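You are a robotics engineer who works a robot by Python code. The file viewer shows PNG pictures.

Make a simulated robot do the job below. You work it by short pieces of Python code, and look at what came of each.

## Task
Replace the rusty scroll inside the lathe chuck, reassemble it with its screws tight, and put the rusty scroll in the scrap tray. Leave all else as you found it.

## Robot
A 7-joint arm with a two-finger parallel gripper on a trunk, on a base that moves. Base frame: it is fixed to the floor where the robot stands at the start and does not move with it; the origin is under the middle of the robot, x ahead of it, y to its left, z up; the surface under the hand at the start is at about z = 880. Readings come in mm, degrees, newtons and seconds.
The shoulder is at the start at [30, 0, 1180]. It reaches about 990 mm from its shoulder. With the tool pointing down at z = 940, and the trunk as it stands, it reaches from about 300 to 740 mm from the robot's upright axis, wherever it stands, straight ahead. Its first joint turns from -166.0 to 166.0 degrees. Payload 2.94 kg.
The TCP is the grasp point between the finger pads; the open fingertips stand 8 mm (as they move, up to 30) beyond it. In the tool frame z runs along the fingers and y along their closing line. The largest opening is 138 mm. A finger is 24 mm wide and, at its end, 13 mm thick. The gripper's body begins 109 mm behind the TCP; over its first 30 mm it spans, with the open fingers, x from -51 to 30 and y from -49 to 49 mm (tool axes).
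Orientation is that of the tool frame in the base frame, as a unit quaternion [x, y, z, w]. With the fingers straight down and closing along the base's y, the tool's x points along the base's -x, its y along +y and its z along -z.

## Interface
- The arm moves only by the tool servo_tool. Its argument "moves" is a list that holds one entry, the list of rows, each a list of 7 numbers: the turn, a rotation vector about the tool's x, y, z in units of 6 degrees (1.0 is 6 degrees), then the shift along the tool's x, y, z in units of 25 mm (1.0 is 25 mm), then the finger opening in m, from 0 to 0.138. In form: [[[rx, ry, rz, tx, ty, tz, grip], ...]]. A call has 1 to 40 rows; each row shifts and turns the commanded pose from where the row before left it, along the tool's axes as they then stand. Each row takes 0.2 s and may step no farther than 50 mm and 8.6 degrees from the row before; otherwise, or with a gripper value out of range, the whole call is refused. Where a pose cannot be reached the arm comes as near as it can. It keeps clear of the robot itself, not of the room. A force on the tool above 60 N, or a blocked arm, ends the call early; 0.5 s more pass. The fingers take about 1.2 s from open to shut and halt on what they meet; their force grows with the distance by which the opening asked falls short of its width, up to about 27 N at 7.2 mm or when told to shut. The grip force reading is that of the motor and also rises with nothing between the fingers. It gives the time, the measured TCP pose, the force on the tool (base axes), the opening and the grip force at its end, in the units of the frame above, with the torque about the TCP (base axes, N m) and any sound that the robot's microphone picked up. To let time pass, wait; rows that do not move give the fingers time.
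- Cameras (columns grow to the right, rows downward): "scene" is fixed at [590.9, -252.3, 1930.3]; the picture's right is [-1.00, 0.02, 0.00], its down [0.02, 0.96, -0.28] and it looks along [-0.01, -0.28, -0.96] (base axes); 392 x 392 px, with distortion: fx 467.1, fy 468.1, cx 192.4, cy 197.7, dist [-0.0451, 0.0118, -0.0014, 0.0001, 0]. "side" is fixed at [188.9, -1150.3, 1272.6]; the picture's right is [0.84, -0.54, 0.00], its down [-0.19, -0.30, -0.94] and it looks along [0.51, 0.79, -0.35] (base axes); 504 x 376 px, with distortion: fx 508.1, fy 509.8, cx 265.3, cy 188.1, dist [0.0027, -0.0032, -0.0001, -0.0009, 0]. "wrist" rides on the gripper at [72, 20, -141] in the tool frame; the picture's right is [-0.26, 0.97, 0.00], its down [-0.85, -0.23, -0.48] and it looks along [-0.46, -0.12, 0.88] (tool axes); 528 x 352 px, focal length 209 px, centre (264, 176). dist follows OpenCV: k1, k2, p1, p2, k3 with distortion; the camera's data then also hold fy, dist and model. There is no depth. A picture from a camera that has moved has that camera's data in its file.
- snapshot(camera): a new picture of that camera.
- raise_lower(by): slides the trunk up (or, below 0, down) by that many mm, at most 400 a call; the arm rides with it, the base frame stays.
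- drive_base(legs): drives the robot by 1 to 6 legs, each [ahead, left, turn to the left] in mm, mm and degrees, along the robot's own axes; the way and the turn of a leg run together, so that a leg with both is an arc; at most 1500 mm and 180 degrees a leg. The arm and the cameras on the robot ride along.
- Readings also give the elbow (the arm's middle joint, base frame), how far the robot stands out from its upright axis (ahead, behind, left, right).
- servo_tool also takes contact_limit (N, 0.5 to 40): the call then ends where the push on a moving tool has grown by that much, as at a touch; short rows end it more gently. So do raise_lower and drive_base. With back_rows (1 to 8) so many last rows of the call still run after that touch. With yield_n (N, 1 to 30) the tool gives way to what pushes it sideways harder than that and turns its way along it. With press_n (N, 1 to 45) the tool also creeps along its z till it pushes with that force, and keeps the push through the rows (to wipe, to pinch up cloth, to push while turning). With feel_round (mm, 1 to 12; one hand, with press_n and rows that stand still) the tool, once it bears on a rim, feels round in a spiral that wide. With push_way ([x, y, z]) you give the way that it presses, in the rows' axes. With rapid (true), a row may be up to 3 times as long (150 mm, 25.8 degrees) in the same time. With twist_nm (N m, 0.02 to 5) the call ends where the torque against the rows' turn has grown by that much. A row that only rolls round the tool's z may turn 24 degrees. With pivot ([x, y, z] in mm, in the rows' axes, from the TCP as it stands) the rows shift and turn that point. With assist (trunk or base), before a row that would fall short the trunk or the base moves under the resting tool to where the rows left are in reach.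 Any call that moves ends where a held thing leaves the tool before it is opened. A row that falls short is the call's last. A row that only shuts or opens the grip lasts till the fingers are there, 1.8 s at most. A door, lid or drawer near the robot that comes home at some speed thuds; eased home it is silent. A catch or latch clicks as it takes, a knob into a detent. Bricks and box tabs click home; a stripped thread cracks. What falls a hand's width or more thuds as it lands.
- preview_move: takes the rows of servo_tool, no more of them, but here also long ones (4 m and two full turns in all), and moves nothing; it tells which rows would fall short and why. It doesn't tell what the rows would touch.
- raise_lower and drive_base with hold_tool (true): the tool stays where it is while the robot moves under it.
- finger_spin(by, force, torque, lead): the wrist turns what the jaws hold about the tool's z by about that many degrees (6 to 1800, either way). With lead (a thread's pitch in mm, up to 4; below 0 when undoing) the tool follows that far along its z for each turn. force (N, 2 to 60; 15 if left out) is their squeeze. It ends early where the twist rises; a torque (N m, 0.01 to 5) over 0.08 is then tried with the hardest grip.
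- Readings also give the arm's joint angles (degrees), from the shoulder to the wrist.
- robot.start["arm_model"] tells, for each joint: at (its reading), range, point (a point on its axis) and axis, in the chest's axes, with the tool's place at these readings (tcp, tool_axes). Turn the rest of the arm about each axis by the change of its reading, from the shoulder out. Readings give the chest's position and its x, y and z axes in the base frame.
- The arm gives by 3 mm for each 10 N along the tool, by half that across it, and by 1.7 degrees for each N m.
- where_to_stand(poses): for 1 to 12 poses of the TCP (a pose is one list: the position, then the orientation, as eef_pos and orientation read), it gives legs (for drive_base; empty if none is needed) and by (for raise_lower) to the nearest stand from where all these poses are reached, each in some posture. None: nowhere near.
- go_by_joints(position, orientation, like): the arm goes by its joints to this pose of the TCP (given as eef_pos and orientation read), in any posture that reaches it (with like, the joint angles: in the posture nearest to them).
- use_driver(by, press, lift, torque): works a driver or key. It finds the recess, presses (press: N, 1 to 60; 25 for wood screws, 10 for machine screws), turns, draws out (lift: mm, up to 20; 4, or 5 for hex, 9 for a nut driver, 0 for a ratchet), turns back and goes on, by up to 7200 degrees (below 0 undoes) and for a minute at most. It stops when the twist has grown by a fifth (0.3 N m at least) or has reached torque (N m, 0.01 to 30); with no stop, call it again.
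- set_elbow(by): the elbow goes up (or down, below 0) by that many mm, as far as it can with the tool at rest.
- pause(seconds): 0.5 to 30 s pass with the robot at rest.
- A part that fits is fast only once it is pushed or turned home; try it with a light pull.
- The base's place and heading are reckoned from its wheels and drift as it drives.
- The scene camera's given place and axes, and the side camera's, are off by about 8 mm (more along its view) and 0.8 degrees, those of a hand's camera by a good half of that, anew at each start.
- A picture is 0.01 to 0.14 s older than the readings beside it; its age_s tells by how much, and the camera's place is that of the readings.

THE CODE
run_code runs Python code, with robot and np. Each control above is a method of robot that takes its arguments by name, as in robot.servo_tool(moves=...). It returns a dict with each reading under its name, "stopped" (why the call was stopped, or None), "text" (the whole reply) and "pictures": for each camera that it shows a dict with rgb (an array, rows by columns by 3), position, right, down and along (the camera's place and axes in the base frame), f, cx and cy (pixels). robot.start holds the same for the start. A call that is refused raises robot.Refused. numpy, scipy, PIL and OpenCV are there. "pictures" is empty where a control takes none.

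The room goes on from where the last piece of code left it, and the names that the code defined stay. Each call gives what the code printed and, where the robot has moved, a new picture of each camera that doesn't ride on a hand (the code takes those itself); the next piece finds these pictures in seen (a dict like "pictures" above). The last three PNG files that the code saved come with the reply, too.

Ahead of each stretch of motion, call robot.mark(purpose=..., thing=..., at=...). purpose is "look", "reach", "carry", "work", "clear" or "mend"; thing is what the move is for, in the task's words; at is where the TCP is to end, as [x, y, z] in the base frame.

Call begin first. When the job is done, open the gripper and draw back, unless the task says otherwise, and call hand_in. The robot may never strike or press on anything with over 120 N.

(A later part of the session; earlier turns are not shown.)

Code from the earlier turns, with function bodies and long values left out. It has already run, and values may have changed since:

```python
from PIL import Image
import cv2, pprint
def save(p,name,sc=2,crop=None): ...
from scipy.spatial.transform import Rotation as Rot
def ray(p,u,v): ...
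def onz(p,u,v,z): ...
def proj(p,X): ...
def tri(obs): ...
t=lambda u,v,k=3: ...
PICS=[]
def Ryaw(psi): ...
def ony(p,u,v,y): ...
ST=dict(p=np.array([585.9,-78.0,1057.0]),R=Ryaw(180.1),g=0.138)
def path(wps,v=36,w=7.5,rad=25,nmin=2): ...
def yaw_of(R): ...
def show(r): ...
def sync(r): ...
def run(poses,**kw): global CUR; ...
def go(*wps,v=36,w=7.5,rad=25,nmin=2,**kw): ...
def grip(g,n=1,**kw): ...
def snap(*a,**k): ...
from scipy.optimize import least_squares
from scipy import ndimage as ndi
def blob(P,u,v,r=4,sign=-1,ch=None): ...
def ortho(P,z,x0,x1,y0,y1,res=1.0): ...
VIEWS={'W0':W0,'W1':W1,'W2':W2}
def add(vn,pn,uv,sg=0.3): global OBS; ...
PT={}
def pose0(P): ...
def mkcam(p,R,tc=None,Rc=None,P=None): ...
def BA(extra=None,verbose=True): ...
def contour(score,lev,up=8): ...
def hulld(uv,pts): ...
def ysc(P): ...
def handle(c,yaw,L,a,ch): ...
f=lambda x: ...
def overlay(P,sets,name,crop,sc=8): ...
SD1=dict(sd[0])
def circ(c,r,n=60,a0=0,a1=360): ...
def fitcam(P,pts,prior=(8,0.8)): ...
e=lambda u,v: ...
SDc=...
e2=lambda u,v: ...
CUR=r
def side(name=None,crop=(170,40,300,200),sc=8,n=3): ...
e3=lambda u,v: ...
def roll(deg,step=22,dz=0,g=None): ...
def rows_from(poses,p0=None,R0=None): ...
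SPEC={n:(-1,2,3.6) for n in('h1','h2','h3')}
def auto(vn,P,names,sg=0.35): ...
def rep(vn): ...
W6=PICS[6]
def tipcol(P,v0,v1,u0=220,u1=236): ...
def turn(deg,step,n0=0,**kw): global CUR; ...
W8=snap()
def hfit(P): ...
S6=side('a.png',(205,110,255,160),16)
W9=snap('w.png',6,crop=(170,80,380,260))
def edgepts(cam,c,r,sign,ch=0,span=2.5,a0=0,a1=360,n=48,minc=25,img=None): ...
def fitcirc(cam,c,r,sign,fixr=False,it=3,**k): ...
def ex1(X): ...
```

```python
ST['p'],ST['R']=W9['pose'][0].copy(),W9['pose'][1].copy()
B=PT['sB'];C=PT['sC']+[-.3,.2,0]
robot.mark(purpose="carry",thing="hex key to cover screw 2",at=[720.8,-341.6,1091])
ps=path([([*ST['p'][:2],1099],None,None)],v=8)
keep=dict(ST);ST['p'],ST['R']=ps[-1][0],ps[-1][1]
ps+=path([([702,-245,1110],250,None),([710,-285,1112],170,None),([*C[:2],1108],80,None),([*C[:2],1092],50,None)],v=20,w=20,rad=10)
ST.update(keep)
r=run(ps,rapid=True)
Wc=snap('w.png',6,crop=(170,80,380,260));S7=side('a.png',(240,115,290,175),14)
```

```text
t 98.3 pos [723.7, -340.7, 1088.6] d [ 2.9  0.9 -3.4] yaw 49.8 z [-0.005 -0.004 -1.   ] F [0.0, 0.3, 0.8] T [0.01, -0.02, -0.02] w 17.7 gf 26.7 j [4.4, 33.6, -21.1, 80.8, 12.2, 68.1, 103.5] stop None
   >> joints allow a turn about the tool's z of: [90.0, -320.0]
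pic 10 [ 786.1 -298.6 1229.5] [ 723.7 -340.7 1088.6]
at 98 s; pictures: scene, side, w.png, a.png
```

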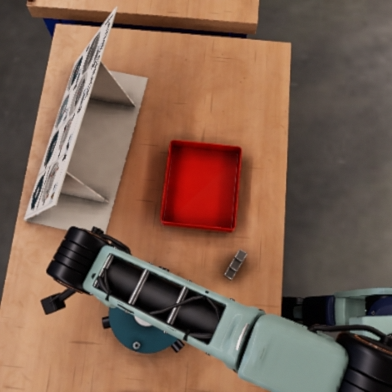

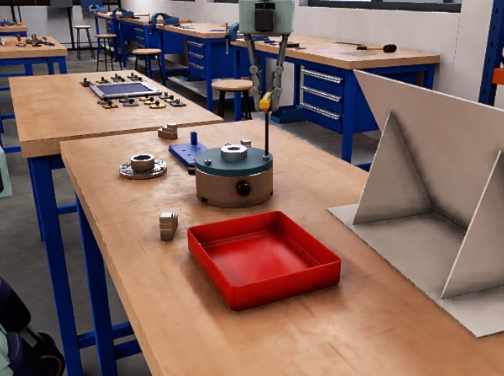

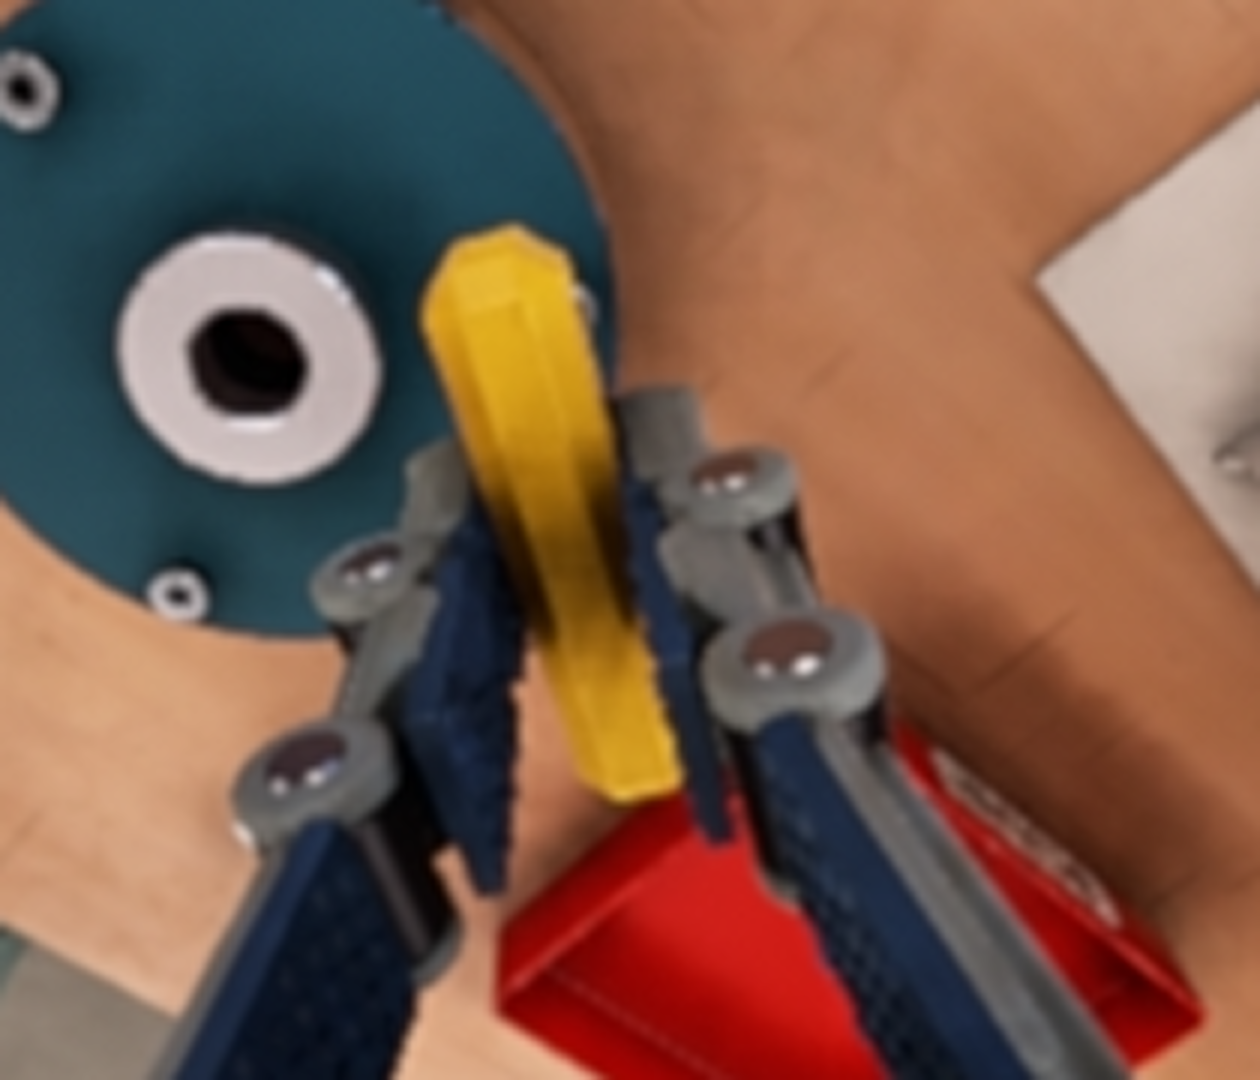

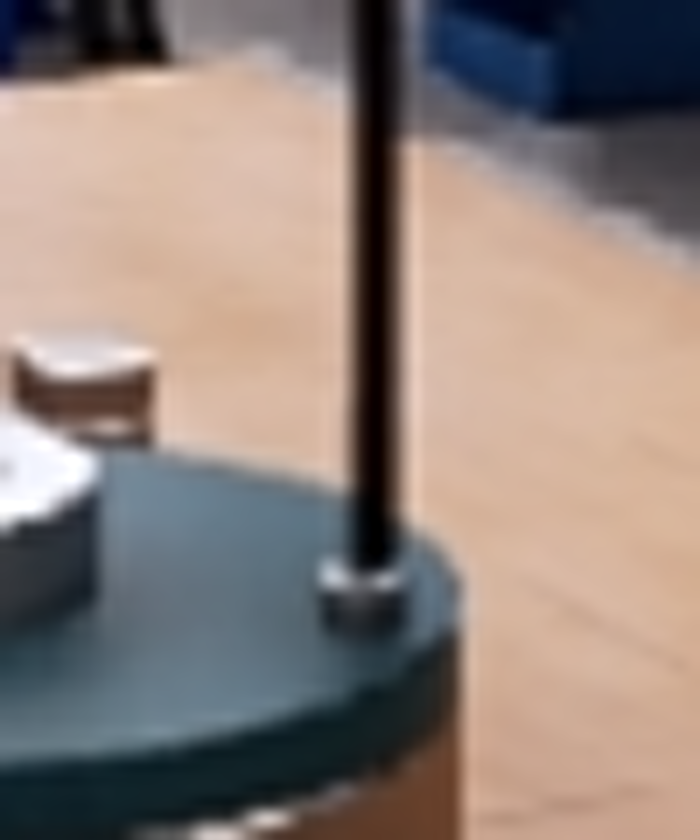

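```python
FEAT={'hub':(27.5,1,4),'sA':(6.9,1,2.8),'sB':(6.9,1,2.8),'sC':(6.9,1,2.8)}
def locate(P,names,sp=0.7,sr=0.12,verbose=True,iters=2,dz={}):
    """tool pose from readings + landmarks in the wrist picture"""
    p0,R0=pose0(P);p,R=p0,R0
    for _ in range(iters):
        cam=mkcam(p,R,P=P);ob=[]
        for n in names:
            X=PT[n]+[0,0,dz.get(n,0)]
            try:
                if n in FEAT:
                    c,rr,e_,k=fitcirc(cam,X,FEAT[n][0],FEAT[n][1],span=FEAT[n][2],ch=FEAT[n][3] if len(FEAT[n])>3 else 0);ob.append((n,X,proj(cam,c)[0]))
                else:
                    uv=proj(cam,X)[0];sg_,ch,rr=SPEC[n];d=(X-cam['position'])@cam['along']
                    ob.append((n,X,np.array(blob(P,*uv,r=int(np.ceil(rr*209.3/d*1.15+1)),sign=sg_,ch=ch))))
            except Exception as ex: pass
        mk=lambda x:(p0+x[:3],Rot.from_rotvec(np.radians(x[3:])).as_matrix()@R0)
        rs=lambda x:np.array([proj(mkcam(*mk(x)),X)[0]-uv for n,X,uv in ob])
        so=least_squares(lambda x:np.r_[rs(x).ravel()/.3,x[:3]/sp,x[3:]/sr],np.zeros(6),loss='soft_l1',f_scale=1.5);p,R=mk(so.x)
    P['pose']=(p,R);P['cam']=mkcam(p,R,P=P);P['ob']=ob
    if verbose:print('loc',p.round(1),'yaw %.1f'%yaw_of(R),'z',R[:,2].round(4),'corr',so.x.round(2),'res',[(o[0],a.round(1).tolist()) for o,a in zip(ob,rs(so.x))])
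    return p,R
p,R=locate(Wc,['hub','sA','sB'],dz={'sB':1})
print('tip',p+R[:,2]*124,PT['sC'])
print(robot.preview_move(moves=[[[0,0,0,0,0,-0.1,0]]]))
print(tipcol(S7,128,145,260,274).round(2),proj(SDc,PT['sC']),proj(SDc,p+R[:,2]*100))
```

```text
loc [ 723.6 -341.4 1088.9] yaw 49.8 z [-0.0035 -0.0026 -1.    ] corr [-0.2  -0.59  0.17 -0.02  0.01  0.05] res [('hub', [-0.0, 0.1]), ('sA', [0.2, 0.1]), ('sB', [-0.1, -0.0])]
tip [ 723.1555041  -341.76535344  964.87115042] [ 721.08856583 -341.75615863  964.53824226]
{'stopped': None, 'text': 'every row is in reach', 'every row is in reach': '', 'pictures': {}}
[266.45 266.44 266.43 266.44 266.44 266.44 266.44 266.44 266.35 266.43
 266.43 266.34 266.34 266.33 266.33 266.29 266.24] [[264.71598627 155.92057055]] [[265.72320198 144.07761094]]
at 98 s; pictures: scene, side
```

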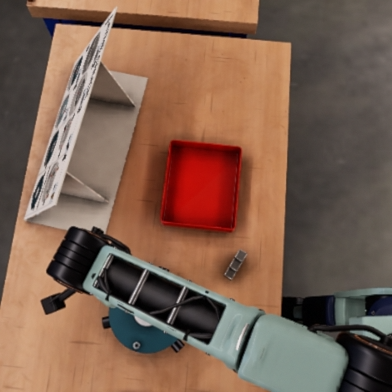

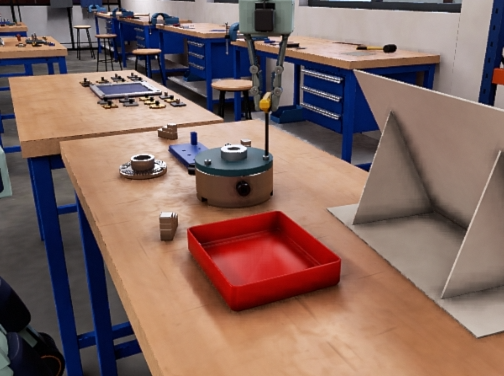

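```python
ST['p'],ST['R']=p+[0,0,-0.4],R
robot.mark(purpose="work",thing="cover screw 2",at=[720.9,-341.6,1084])
r=go(([720.9,-341.6,1089.3],49.8,None),v=5)
r=turn(-75,3,n0=2,press_n=8,twist_nm=0.25)
P=snap();S7=side('a.png',(240,115,290,175),14)
```

```text
t 99.2 pos [717.7, -340.7, 1089.5] d [-3.2  0.9  0.2] yaw 49.9 z [ 0.004 -0.    -1.   ] F [0.4, 0.3, -0.7] T [0.03, 0.01, 0.0] w 17.7 gf 27.3 j [4.3, 32.3, -21.1, 82.7, 12.1, 66.9, 103.1] stop None
   >> joints allow a turn about the tool's z of: [100.0, -320.0]
t 105.0 pos [717.7, -339.4, 1089.1] d [-3.2  2.2 -0.2] yaw 124.7 z [ 0.006 -0.001 -1.   ] F [-0.3, -0.2, 8.7] T [0.03, -0.01, -0.03] w 17.7 gf 27.1 j [14.5, 31.2, -5.9, 82.6, 3.5, 65.9, 34.3] stop None
   >> joints allow a turn about the tool's z of: [170.0, -240.0]
pic 11 [ 692.3 -269.7 1228.7] [ 717.7 -339.4 1089.1]
at 105 s; pictures: scene, side, a.png
```

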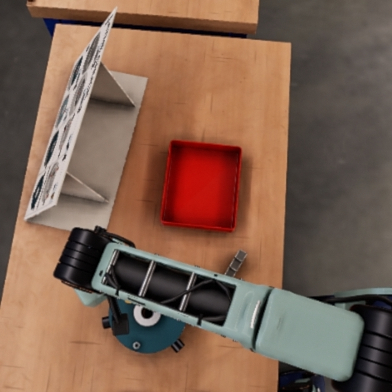

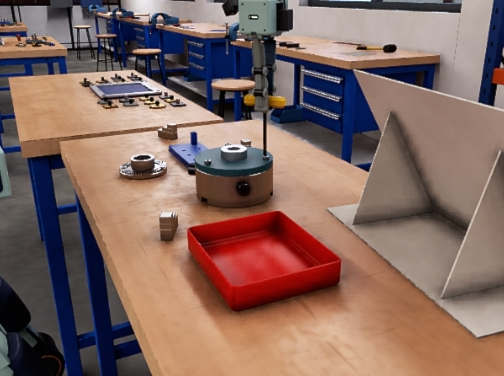

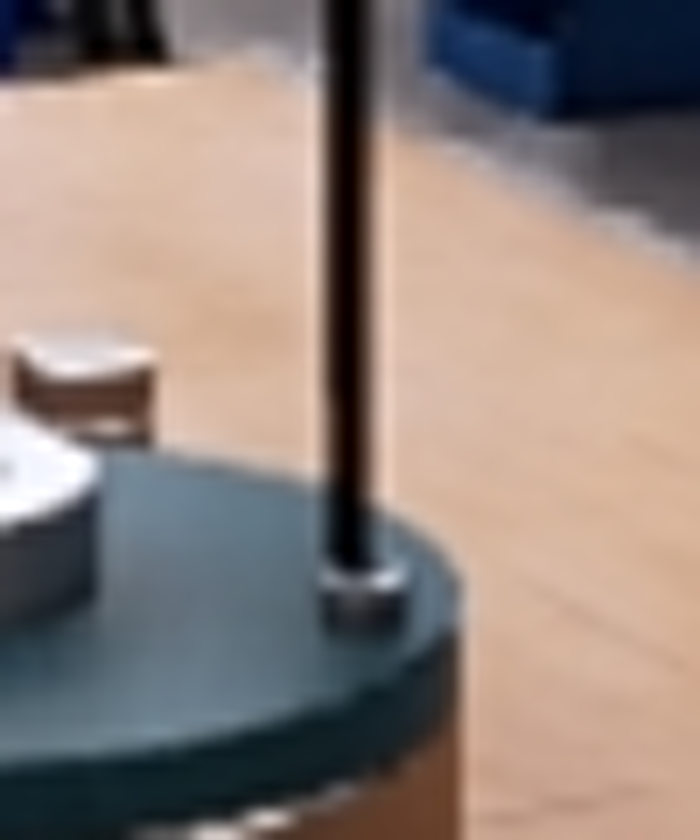

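```python
save(P,'w.png',3)
p,R=locate(P,['hub','sA','sB'],dz={'sB':1})
print('tip',p+R[:,2]*124,PT['sC'])
print(tipcol(S7,128,145,258,272).round(2),proj(SDc,p+R[:,2]*100))
print(r['text'])
```

```text
loc [ 718.8 -339.9 1088.6] yaw 124.6 z [ 7.6e-03 -9.0e-04 -1.0e+00] corr [ 1.05  0.01  0.07  0.   -0.04 -0.12] res [('hub', [0.1, 0.1]), ('sA', [-0.1, -0.2]), ('sB', [0.2, 0.2])]
tip [ 719.77774065 -340.00419297  964.59514421] [ 721.08856583 -341.75615863  964.53824226]
[264.42 264.41 264.41 264.41 264.41 264.41 264.41 264.4  264.41 264.4
 264.4  264.4  264.4  264.41 264.41 264.43 264.45] [[263.72583568 144.26336217]]
time: 105.0
eef_pos: [717.7, -339.4, 1089.1]
orientation: [0.464, 0.886, 0.001, 0.003]
contact_force: [-0.3, -0.2, 8.7]
ft_torque: [0.03, -0.01, -0.03]
width: 17.7
grip_force: 27.1
joint angles: [14.5, 31.2, -5.9, 82.6, 3.5, 65.9, 34.3]
elbow: [407.5, -222.7, 1469.5]
joints allow a turn about the tool's z of: [170.0, -240.0]
trunk travel left (down, up): [-400.0, 54.0]
robot x, y, heading: [163.3, -164.8, 0.1]
stands out: [607.0, 283.0, 283.0, 283.0]
chest position: [164.8, -165.4, 1179.3]
chest axes: [[1.0, 0.0014, 0.0007], [-0.0014, 1.0, -0.0002], [-0.0007, 0.0002, 1.0]]
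at 105 s; pictures: w.png
```

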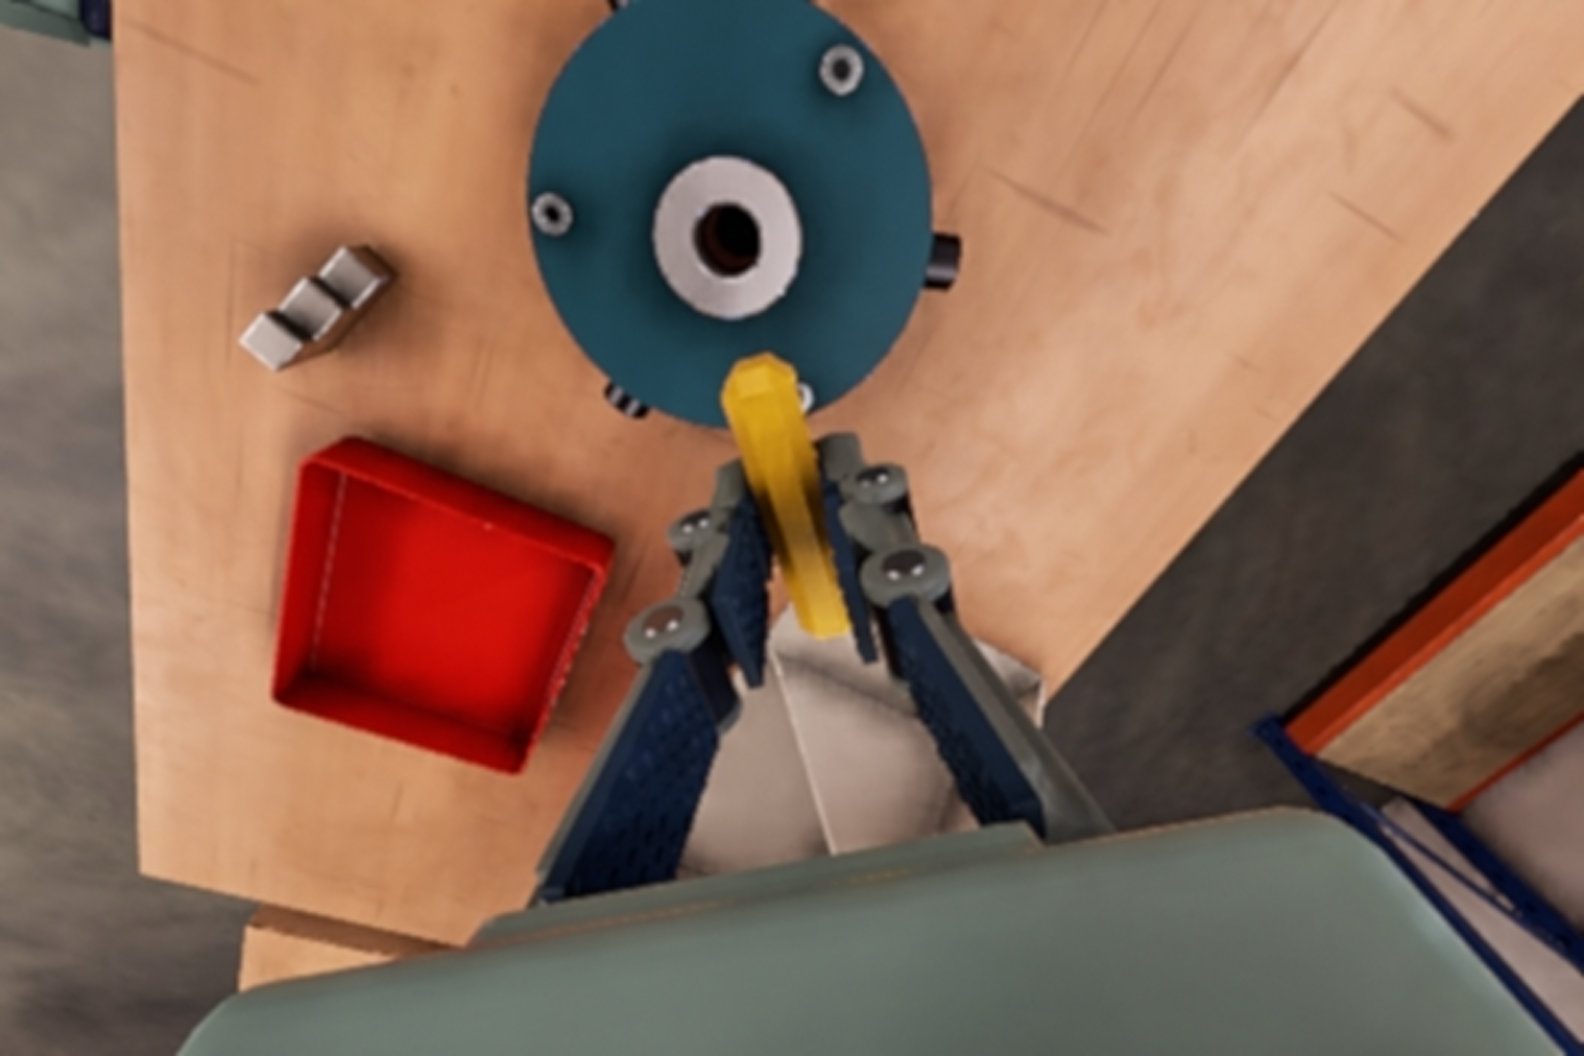

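```python
ST['p'],ST['R']=p+[0,0,-2.8],R
r=go(([720.3,-341.2,1090],124.6,None),([720.9,-341.7,1090],124.6,None),v=3)
P=snap();p,R=locate(P,['hub','sA','sB'],dz={'sB':1});print('tip',p+R[:,2]*124,PT['sC'])
S7=side('a.png',(240,115,290,175),14);print(tipcol(S7,128,145,258,272).round(2))
```

```text
t 106.1 pos [720.7, -341.3, 1089.6] d [-0.2  0.4 -0.4] yaw 125.0 z [-0.005  0.003 -1.   ] F [0.3, -0.6, -0.4] T [-0.04, 0.01, 0.02] w 17.7 gf 26.7 j [14.7, 32.2, -5.9, 81.0, 3.4, 67.4, 34.1] stop None
   >> joints allow a turn about the tool's z of: [170.0, -240.0]
pic 12 [ 696.8 -271.2 1229.4] [ 720.7 -341.3 1089.6]
loc [ 720.7 -342.2 1088.8] yaw 125.0 z [-0.0061  0.0024 -1.    ] corr [-0.01 -0.98 -0.02 -0.05  0.01  0.03] res [('hub', [0.1, 0.1]), ('sA', [-0.1, 0.0]), ('sB', [-0.1, 0.0])]
tip [ 719.99411953 -341.94795287  964.79872924] [ 721.08856583 -341.75615863  964.53824226]
[265.53 265.53 265.52 265.52 265.53 265.52 265.48 265.39 265.37 265.46
 265.46 265.37 265.36 265.32 265.25 265.22 265.17]
at 106 s; pictures: scene, side, a.png
```

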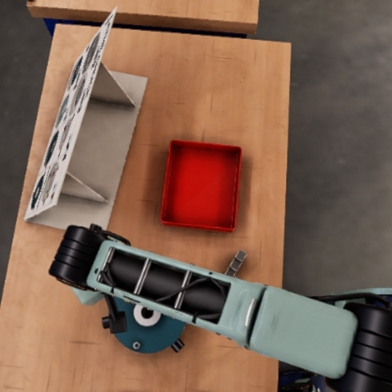

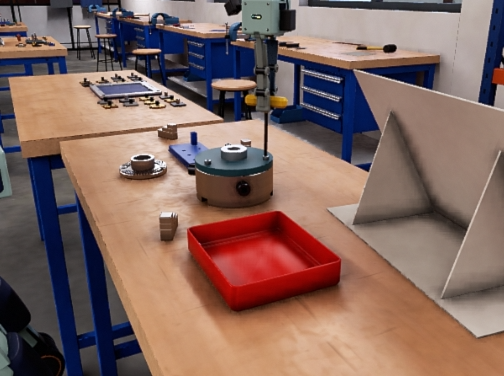

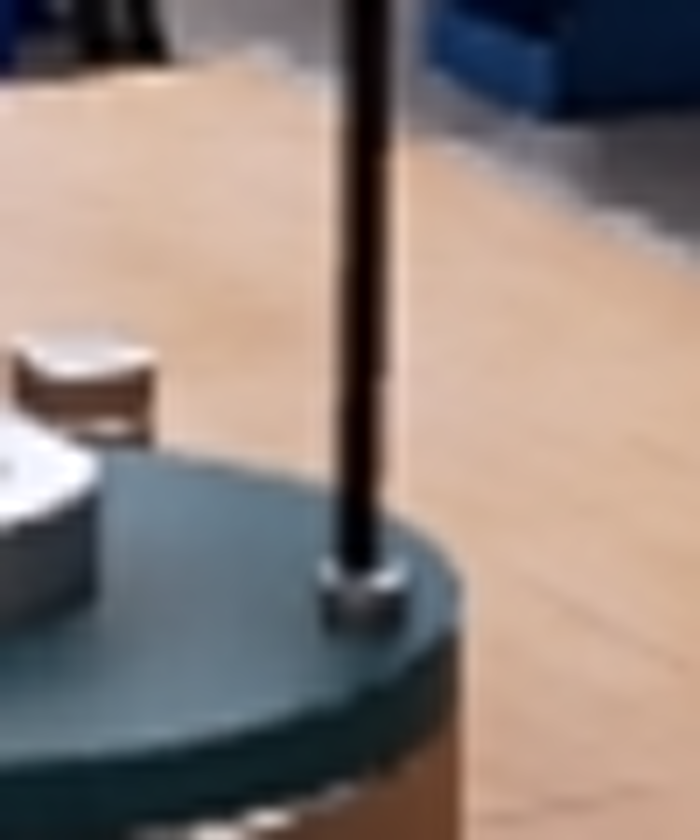

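```python
def turn(deg,step,n0=0,shift=(0,0,0),**kw):
    global CUR
    n=int(np.ceil(abs(deg)/step));sh=ST['R'].T@np.array(shift,float)/25
    rows=[[0,0,0,*[float(x) for x in (sh if i==0 else (0,0,0))],ST['g']] for i in range(n0)]+[[0,0,deg/n/6,0,0,0,ST['g']]]*n
    r=robot.servo_tool(moves=[rows],**kw);CUR=r;show(r);sync(r);return r
r=turn(-69,3,n0=2,shift=(0.5,0,0),press_n=7,twist_nm=0.25)
P=snap();p,R=locate(P,['hub','sA','sB'],dz={'sB':1});print('tip',p+R[:,2]*124,PT['sC'])
S7=side('a.png',(240,115,290,175),14);print(tipcol(S7,128,145,258,272).round(2))
```

```text
t 111.9 pos [720.6, -342.1, 1084.2] d [-0.3 -0.4 -5.8] yaw 193.9 z [-0.005  0.009 -1.   ] F [-0.7, 1.4, 6.3] T [0.09, 0.04, 0.03] w 17.7 gf 27.2 j [24.4, 32.7, 8.1, 81.1, -4.2, 66.9, -29.7] stop None
   >> joints allow a turn about the tool's z of: [240.0, -170.0]
pic 13 [ 647.6 -342.5 1225. ] [ 720.6 -342.1 1084.2]
loc [ 721.8 -342.9 1083.9] yaw 193.8 z [-0.005   0.0092 -0.9999] corr [ 0.69 -0.2   0.01 -0.02 -0.03 -0.05] res [('hub', [-0.1, 0.1]), ('sA', [0.1, -0.1]), ('sB', [-0.1, 0.1])]
tip [ 721.12939053 -341.76618041  959.90833461] [ 721.08856583 -341.75615863  964.53824226]
[265.65 265.64 265.63 265.64 265.63 265.63 265.63 265.63 265.63 265.64
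 265.63 265.63 265.63 265.6  265.6  265.6  265.6 ]
at 112 s; pictures: scene, side, a.png
```

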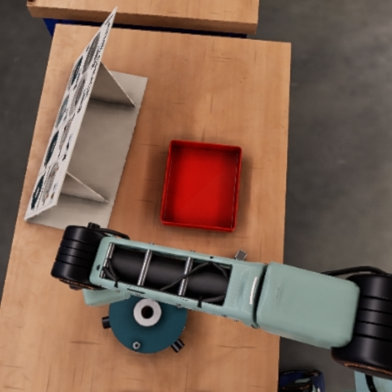

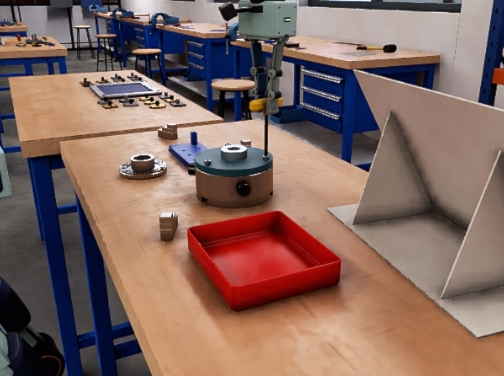

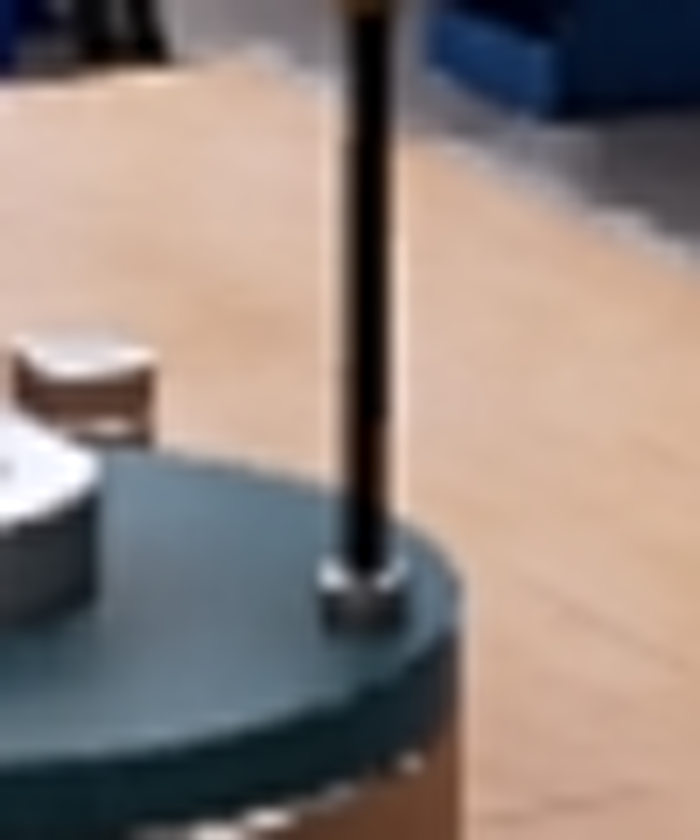

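```python
r=turn(-30,3,press_n=7,twist_nm=0.12)
```

```text
t 114.2 pos [721.0, -342.7, 1083.8] d [ 0.4 -0.6 -0.4] yaw 223.8 z [ 0.002  0.001 -1.   ] F [-0.7, 0.0, 8.2] T [0.09, 0.03, -0.03] w 17.7 gf 27.3 j [28.1, 32.8, 14.0, 81.7, -8.1, 66.5, -56.7] stop None
   >> joints allow a turn about the tool's z of: [270.0, -140.0]
at 114 s; pictures: scene, side
```

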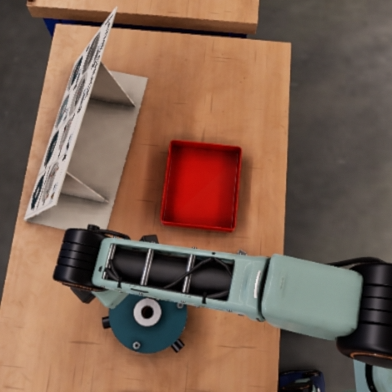

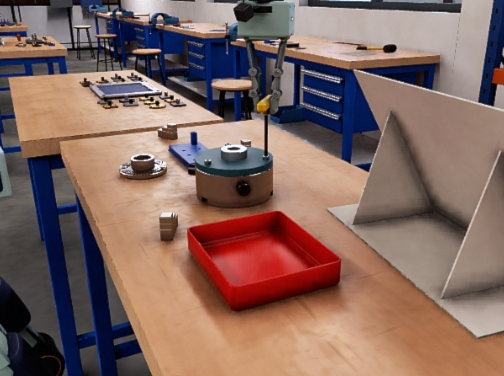

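```python
r=turn(-100,10,press_n=6,twist_nm=0.4)
P=snap();p,R=locate(P,['hub','sA','sB'],dz={'sB':1});print('tip',p+R[:,2]*124,PT['sC'])
S8=side()
c=(256,148,276,164)
A=[cv2.resize(np.ascontiguousarray(Q['rgb'][c[1]:c[3],c[0]:c[2]]),None,fx=24,fy=24,interpolation=cv2.INTER_NEAREST) for Q in(SD1,S7,S8)]
Image.fromarray(np.hstack(A)).save('a.png')
for Q in (SD1,S7,S8):print(np.round(Q['rgb'][153:162,262:270,0]))
```

```text
t 116.7 pos [721.5, -342.4, 1084.1] d [0.5 0.3 0.3] yaw 323.9 z [-0.006  0.002 -1.   ] F [-0.1, 0.6, 6.5] T [0.11, 0.05, -0.04] w 17.7 gf 27.5 j [41.1, 36.4, 34.5, 81.2, -21.0, 69.2, -148.0] stop None
   >> joints allow a turn about the tool's z of: [360.0, -40.0]
pic 14 [ 769.1 -400.  1224.7] [ 721.5 -342.4 1084.1]
loc [ 722.2 -342.3 1082.6] yaw 323.9 z [-4.5e-03 -2.0e-04 -1.0e+00] corr [ 0.4  -0.51 -1.43 -0.11 -0.03 -0.  ] res [('hub', [-1.1, 0.2]), ('sB', [4.9, -4.7])]
tip [ 721.61793446 -342.31569099  958.64084215] [ 721.08856583 -341.75615863  964.53824226]
[[ 93  93  93  96  96  99 101 118]
 [ 90  97 102 102  98 110 102 100]
 [ 99 160 158 101 102 160 148 103]
 [ 96 178 202 163 170 218 163  90]
 [ 75  59  81  83  70  70  51  71]
 [ 74  32  43  49  37  25  28  72]
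 [ 74  31  34  36  27  20  26  70]
 [ 80  54  47  41  35  31  42  72]
 [ 82  73  66  56  52  50  56  61]]
[[ 92  94  50   5   3  50 108 117]
 [ 90  96  53   4   2  50 108  98]
 [ 99 157  99  25  16  72 138  98]
 [ 95 178 151  75  70 144 101  79]
 [ 72  60  70  74  58  57  42  72]
 [ 73  32  46  54  43  30  29  67]
 [ 74  30  35  38  29  22  25  62]
 [ 79  51  45  41  33  33  42  71]
 [ 80  69  62  51  45  46  56  66]]
[[ 91  93  50   5   9  66 106 116]
 [ 89 103  60   5   8  68 113  99]
 [102 164  96  29  38 113 161 108]
 [ 77  85 108 100 110 122 100  80]
 [ 73  39  58  61  54  49  40  74]
 [ 72  34  47  49  38  27  27  69]
 [ 74  32  35  36  26  20  27  64]
 [ 79  55  47  40  34  35  45  72]
 [ 78  68  60  49  43  44  56  67]]
at 117 s; pictures: scene, side, a.png
```

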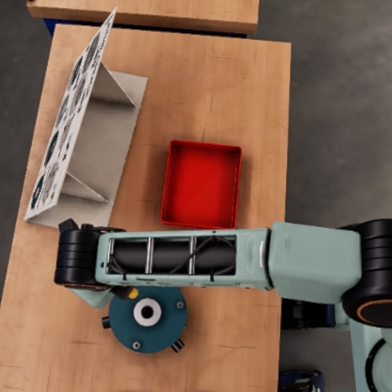

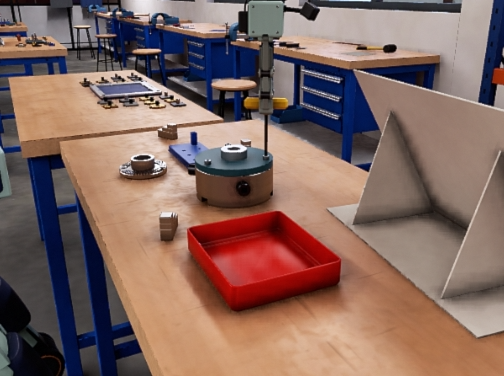

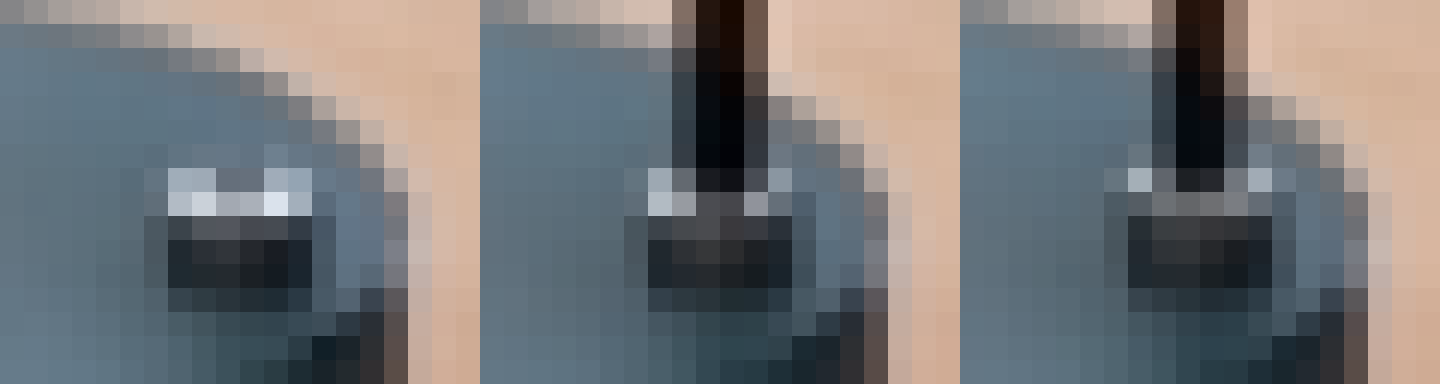

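```python
def Rtilt(psi,zx,zy):
    z=np.array([zx,zy,-1.]);z/=np.linalg.norm(z);x=np.array([np.cos(np.radians(psi)),np.sin(np.radians(psi)),0]);x-=z*(x@z);x/=np.linalg.norm(x)
    return np.c_[x,np.cross(z,x),z]
ST['p'],ST['R']=np.array([721.3,-342.2,1081.9]),Rtilt(323.9,-.005,.002)
A=PT['sA']
robot.mark(purpose="carry",thing="hex key to cover screw 3",at=[610.3,-304.3,1096])
def chain(*segs):
    keep=dict(ST);ps=[]
    for f_ in segs:
        ps+=f_();ST['p'],ST['R'],ST['g']=ps[-1]
    ST.update(keep);return ps
ps=chain(lambda:path([([721.3,-342.2,1096],None,None)],v=9),
         lambda:path([([700,-338,1106],262,None),([660,-328,1108],185,None),([618,-308,1104],120,None),([*A[:2],1096],100,None)],v=20,w=8.0,rad=10))
print(len(ps));r=run(ps)
P=snap('w.png',3);p,R=locate(P,['hub','sC','sB'],dz={'sB':1,'sC':.5});print('tip',p+R[:,2]*124,PT['sA'])
```

```text
34
t 123.8 pos [609.3, -304.9, 1095.1] d [-1.  -0.6 -0.9] yaw 100.0 z [ 0.002 -0.004 -1.   ] F [-0.8, 0.0, -0.8] T [-0.02, -0.03, 0.0] w 17.7 gf 26.8 j [13.4, 13.9, -6.0, 107.7, 1.6, 58.4, 60.2] stop None
   >> joints allow a turn about the tool's z of: [120.0, -240.0]
pic 15 [ 616.5 -229.2 1235.5] [ 609.3 -304.9 1095.1]
loc [ 609.5 -304.8 1094.8] yaw 99.9 z [ 0.0016 -0.0034 -1.    ] corr [ 0.12 -0.33 -0.15 -0.02  0.01 -0.01] res [('hub', [0.3, 0.0]), ('sC', [-0.1, -0.1]), ('sB', [-0.1, 0.1])]
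tip [ 609.67339434 -305.18672477  970.76072486] [ 610.32181831 -304.30783748  964.53526299]
at 124 s; pictures: scene, side, w.png
```

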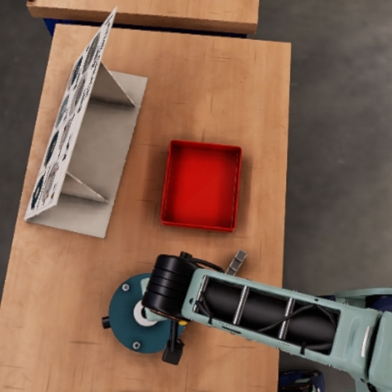

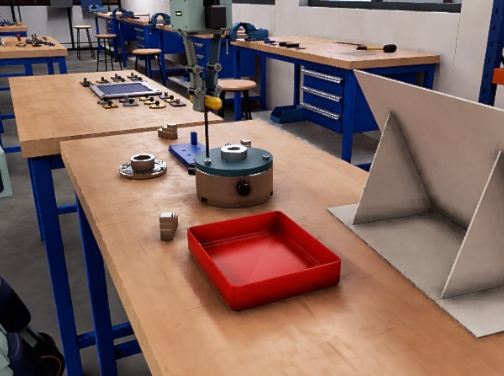

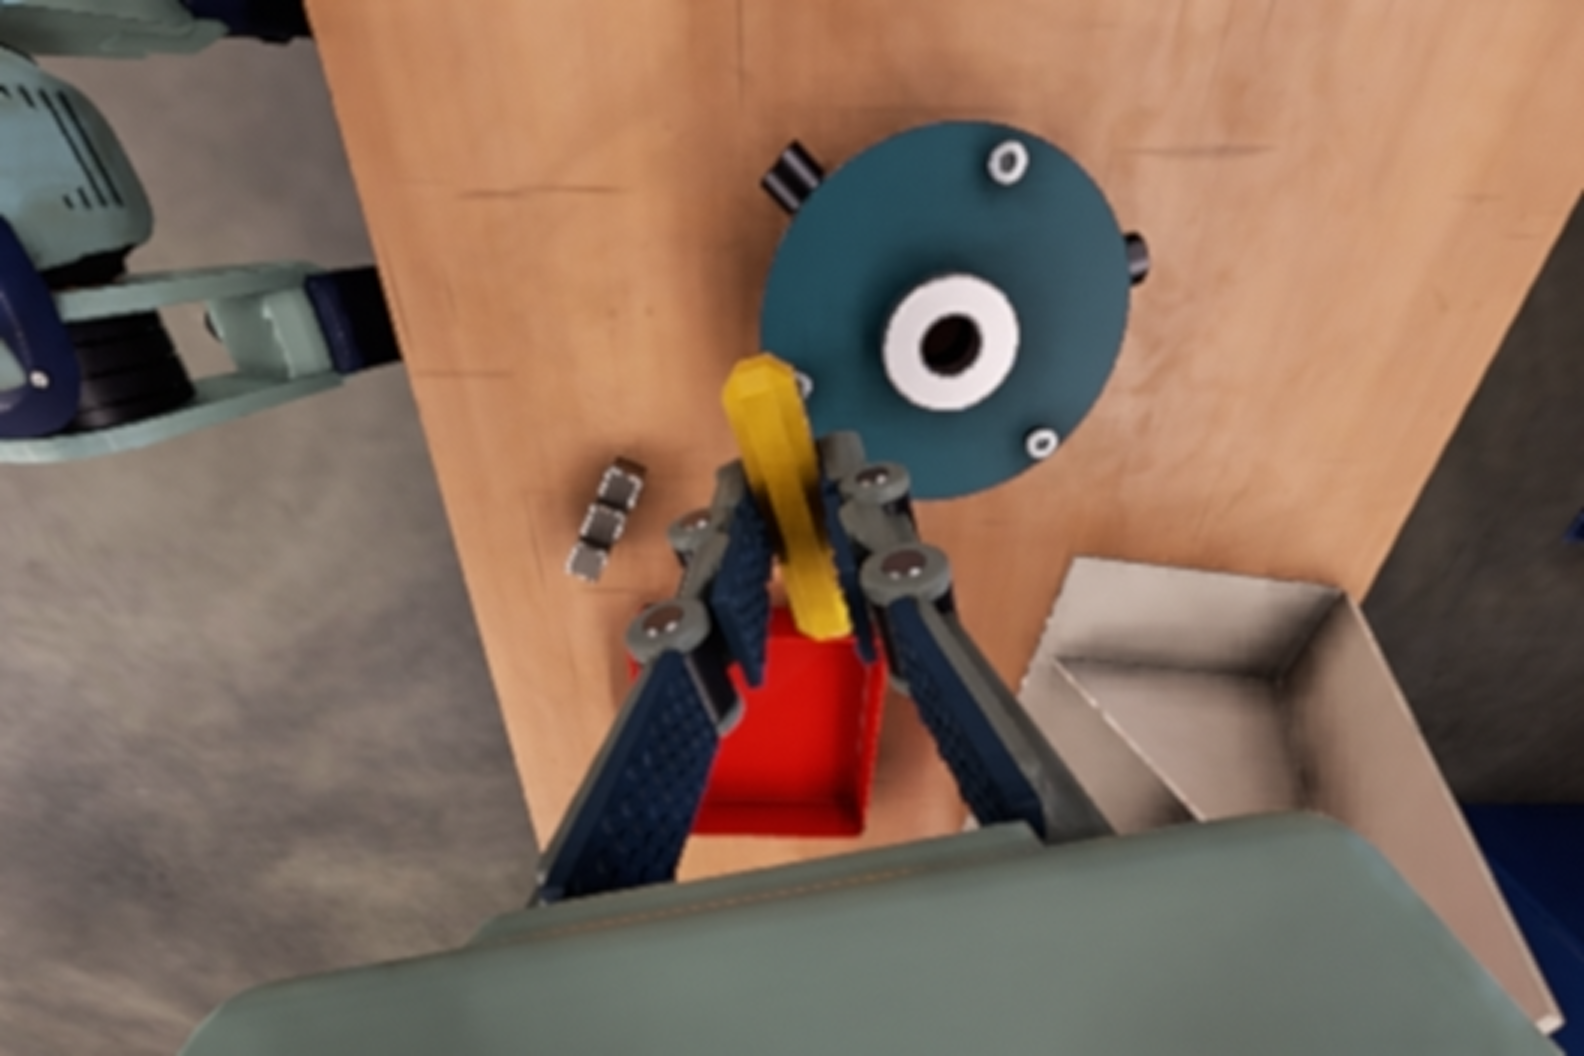

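```python
ST['p'],ST['R']=p,R
robot.mark(purpose="work",thing="cover screw 3",at=[610.3,-304.3,1084])
r=go(([610.3,-304.3,1089.5],100,None),v=3)
P=snap();p,R=locate(P,['hub','sC','sB'],dz={'sB':1,'sC':.5});print('tip',p+R[:,2]*124,PT['sA'])
if np.linalg.norm((p+R[:,2]*124-PT['sA'])[:2])<1.2:
    r=turn(-69,3,n0=1,press_n=7,twist_nm=0.1)
    P=snap();p,R=locate(P,['hub','sC','sB'],dz={'sB':1,'sC':.5});print('tip',p+R[:,2]*124,PT['sA'])
```

```text
t 124.9 pos [611.1, -305.0, 1090.8] d [ 0.8 -0.7  1.3] yaw 100.1 z [ 0.004  0.007 -1.   ] F [-0.2, -0.2, -0.6] T [-0.02, 0.01, -0.01] w 17.7 gf 26.6 j [13.7, 14.5, -5.9, 107.7, 2.2, 57.9, 59.5] stop None
   >> joints allow a turn about the tool's z of: [120.0, -290.0]
pic 16 [ 618.8 -230.9 1232.3] [ 611.1 -305.  1090.8]
loc [ 610.9 -304.9 1090.6] yaw 100.1 z [ 0.0021  0.0072 -1.    ] corr [-0.77 -0.25 -0.19 -0.01  0.06 -0.02] res [('hub', [0.2, 0.0]), ('sC', [-0.2, 0.0]), ('sB', [-0.1, -0.0])]
tip [ 611.13184861 -303.98707618  966.57460262] [ 610.32181831 -304.30783748  964.53526299]
t 126.2 pos [610.2, -304.2, 1086.7] d [-0.1  0.1 -2.8] yaw 105.1 z [-0.007  0.008 -1.   ] F [-0.1, 0.2, -1.0] T [-0.02, -0.02, 0.01] w 17.7 gf 26.6 j [14.3, 15.1, -5.3, 107.7, 2.0, 57.7, 54.5] stop stopped in row 5: the torque grew by the amount asked; the commanded pose is now the measured one
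   >> joints allow a turn about the tool's z of: [170.0, -240.0]
   >> stopped in row 5: the torque grew by the amount asked; the commanded pose is now the measured one
pic 17 [ 610.6 -230.8 1226.2] [ 610.2 -304.2 1086.7]
loc [ 610.5 -304.8 1085.7] yaw 105.1 z [-0.0049  0.0075 -1.    ] corr [ 0.75 -0.45  0.06 -0.02 -0.03 -0.03] res [('hub', [0.3, 0.0]), ('sC', [-0.1, -0.0]), ('sB', [-0.0, 0.1])]
tip [ 609.90857695 -303.83785381  961.72459785] [ 610.32181831 -304.30783748  964.53526299]
at 126 s; pictures: scene, side
```

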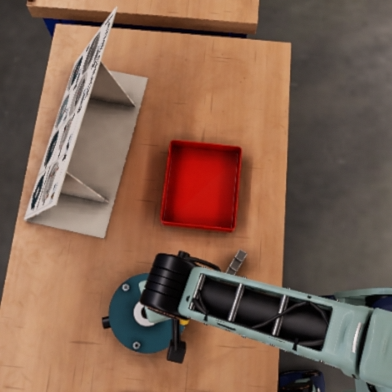

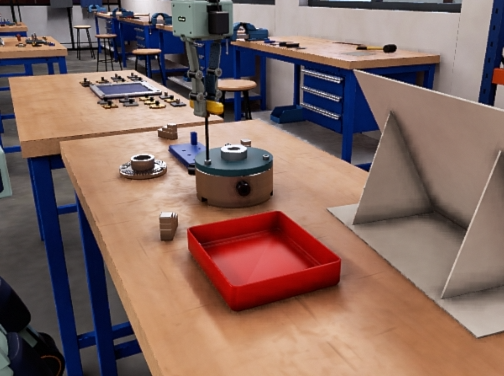

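```python
r=turn(-9,3,n0=2,press_n=7)
r=turn(-30,3,press_n=7,twist_nm=0.2)
```

```text
t 127.8 pos [610.8, -304.5, 1083.5] d [ 0.6 -0.3 -3.2] yaw 114.5 z [-0.004  0.005 -1.   ] F [-1.1, 0.1, 7.0] T [-0.02, 0.11, -0.02] w 17.7 gf 26.8 j [15.2, 15.2, -4.1, 107.9, 1.5, 57.3, 45.8] stop None
   >> joints allow a turn about the tool's z of: [180.0, -230.0]
t 130.2 pos [610.9, -304.3, 1083.6] d [0.1 0.2 0.1] yaw 144.5 z [-0.005  0.004 -1.   ] F [-0.3, -0.6, 6.5] T [0.05, 0.08, -0.02] w 17.7 gf 26.9 j [18.6, 15.2, 0.0, 107.8, 0.1, 57.3, 17.1] stop None
   >> joints allow a turn about the tool's z of: [210.0, -200.0]
at 130 s; pictures: scene, side
```

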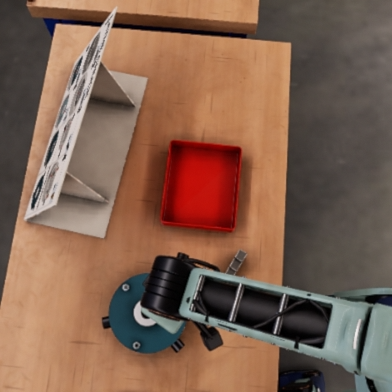

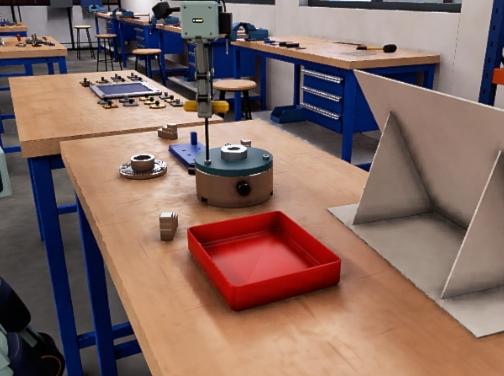

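```python
r=turn(-119,12,press_n=6,twist_nm=0.4)
ST['p'],ST['R']=np.array([610.6,-304.4,1082.0]),Rtilt(yaw_of(ST['R']),-.004,.004)
robot.mark(purpose="carry",thing="hex key to its stand",at=[738.9,35.0,1062])
r=go(([610.6,-304.4,1118],None,None),([738.9,35,1095],263.6,None),([738.9,35,1062],263.6,None),v=32,rad=16)
P=snap('w.png',3)
```

```text
t 132.7 pos [611.2, -304.5, 1084.0] d [ 0.3 -0.2  0.4] yaw 263.2 z [-0.007  0.005 -1.   ] F [-1.4, -0.3, 7.1] T [-0.01, 0.07, -0.01] w 17.7 gf 26.5 j [33.0, 15.9, 16.7, 107.6, -5.0, 57.7, -97.3] stop None
   >> joints allow a turn about the tool's z of: [280.0, -80.0]
t 136.3 pos [736.8, 34.6, 1063.7] d [-2.1 -0.4  1.7] yaw 263.5 z [-0.003  0.003 -1.   ] F [0.2, 0.2, -1.0] T [0.02, 0.02, -0.01] w 17.7 gf 27.5 j [-5.9, 38.8, 22.7, 76.8, -15.0, 67.3, -53.8] stop None
   >> joints allow a turn about the tool's z of: [260.0, -140.0]
pic 18 [ 710.7  -35.4 1204.4] [ 736.8   34.6 1063.7]
at 136 s; pictures: scene, side, w.png
```

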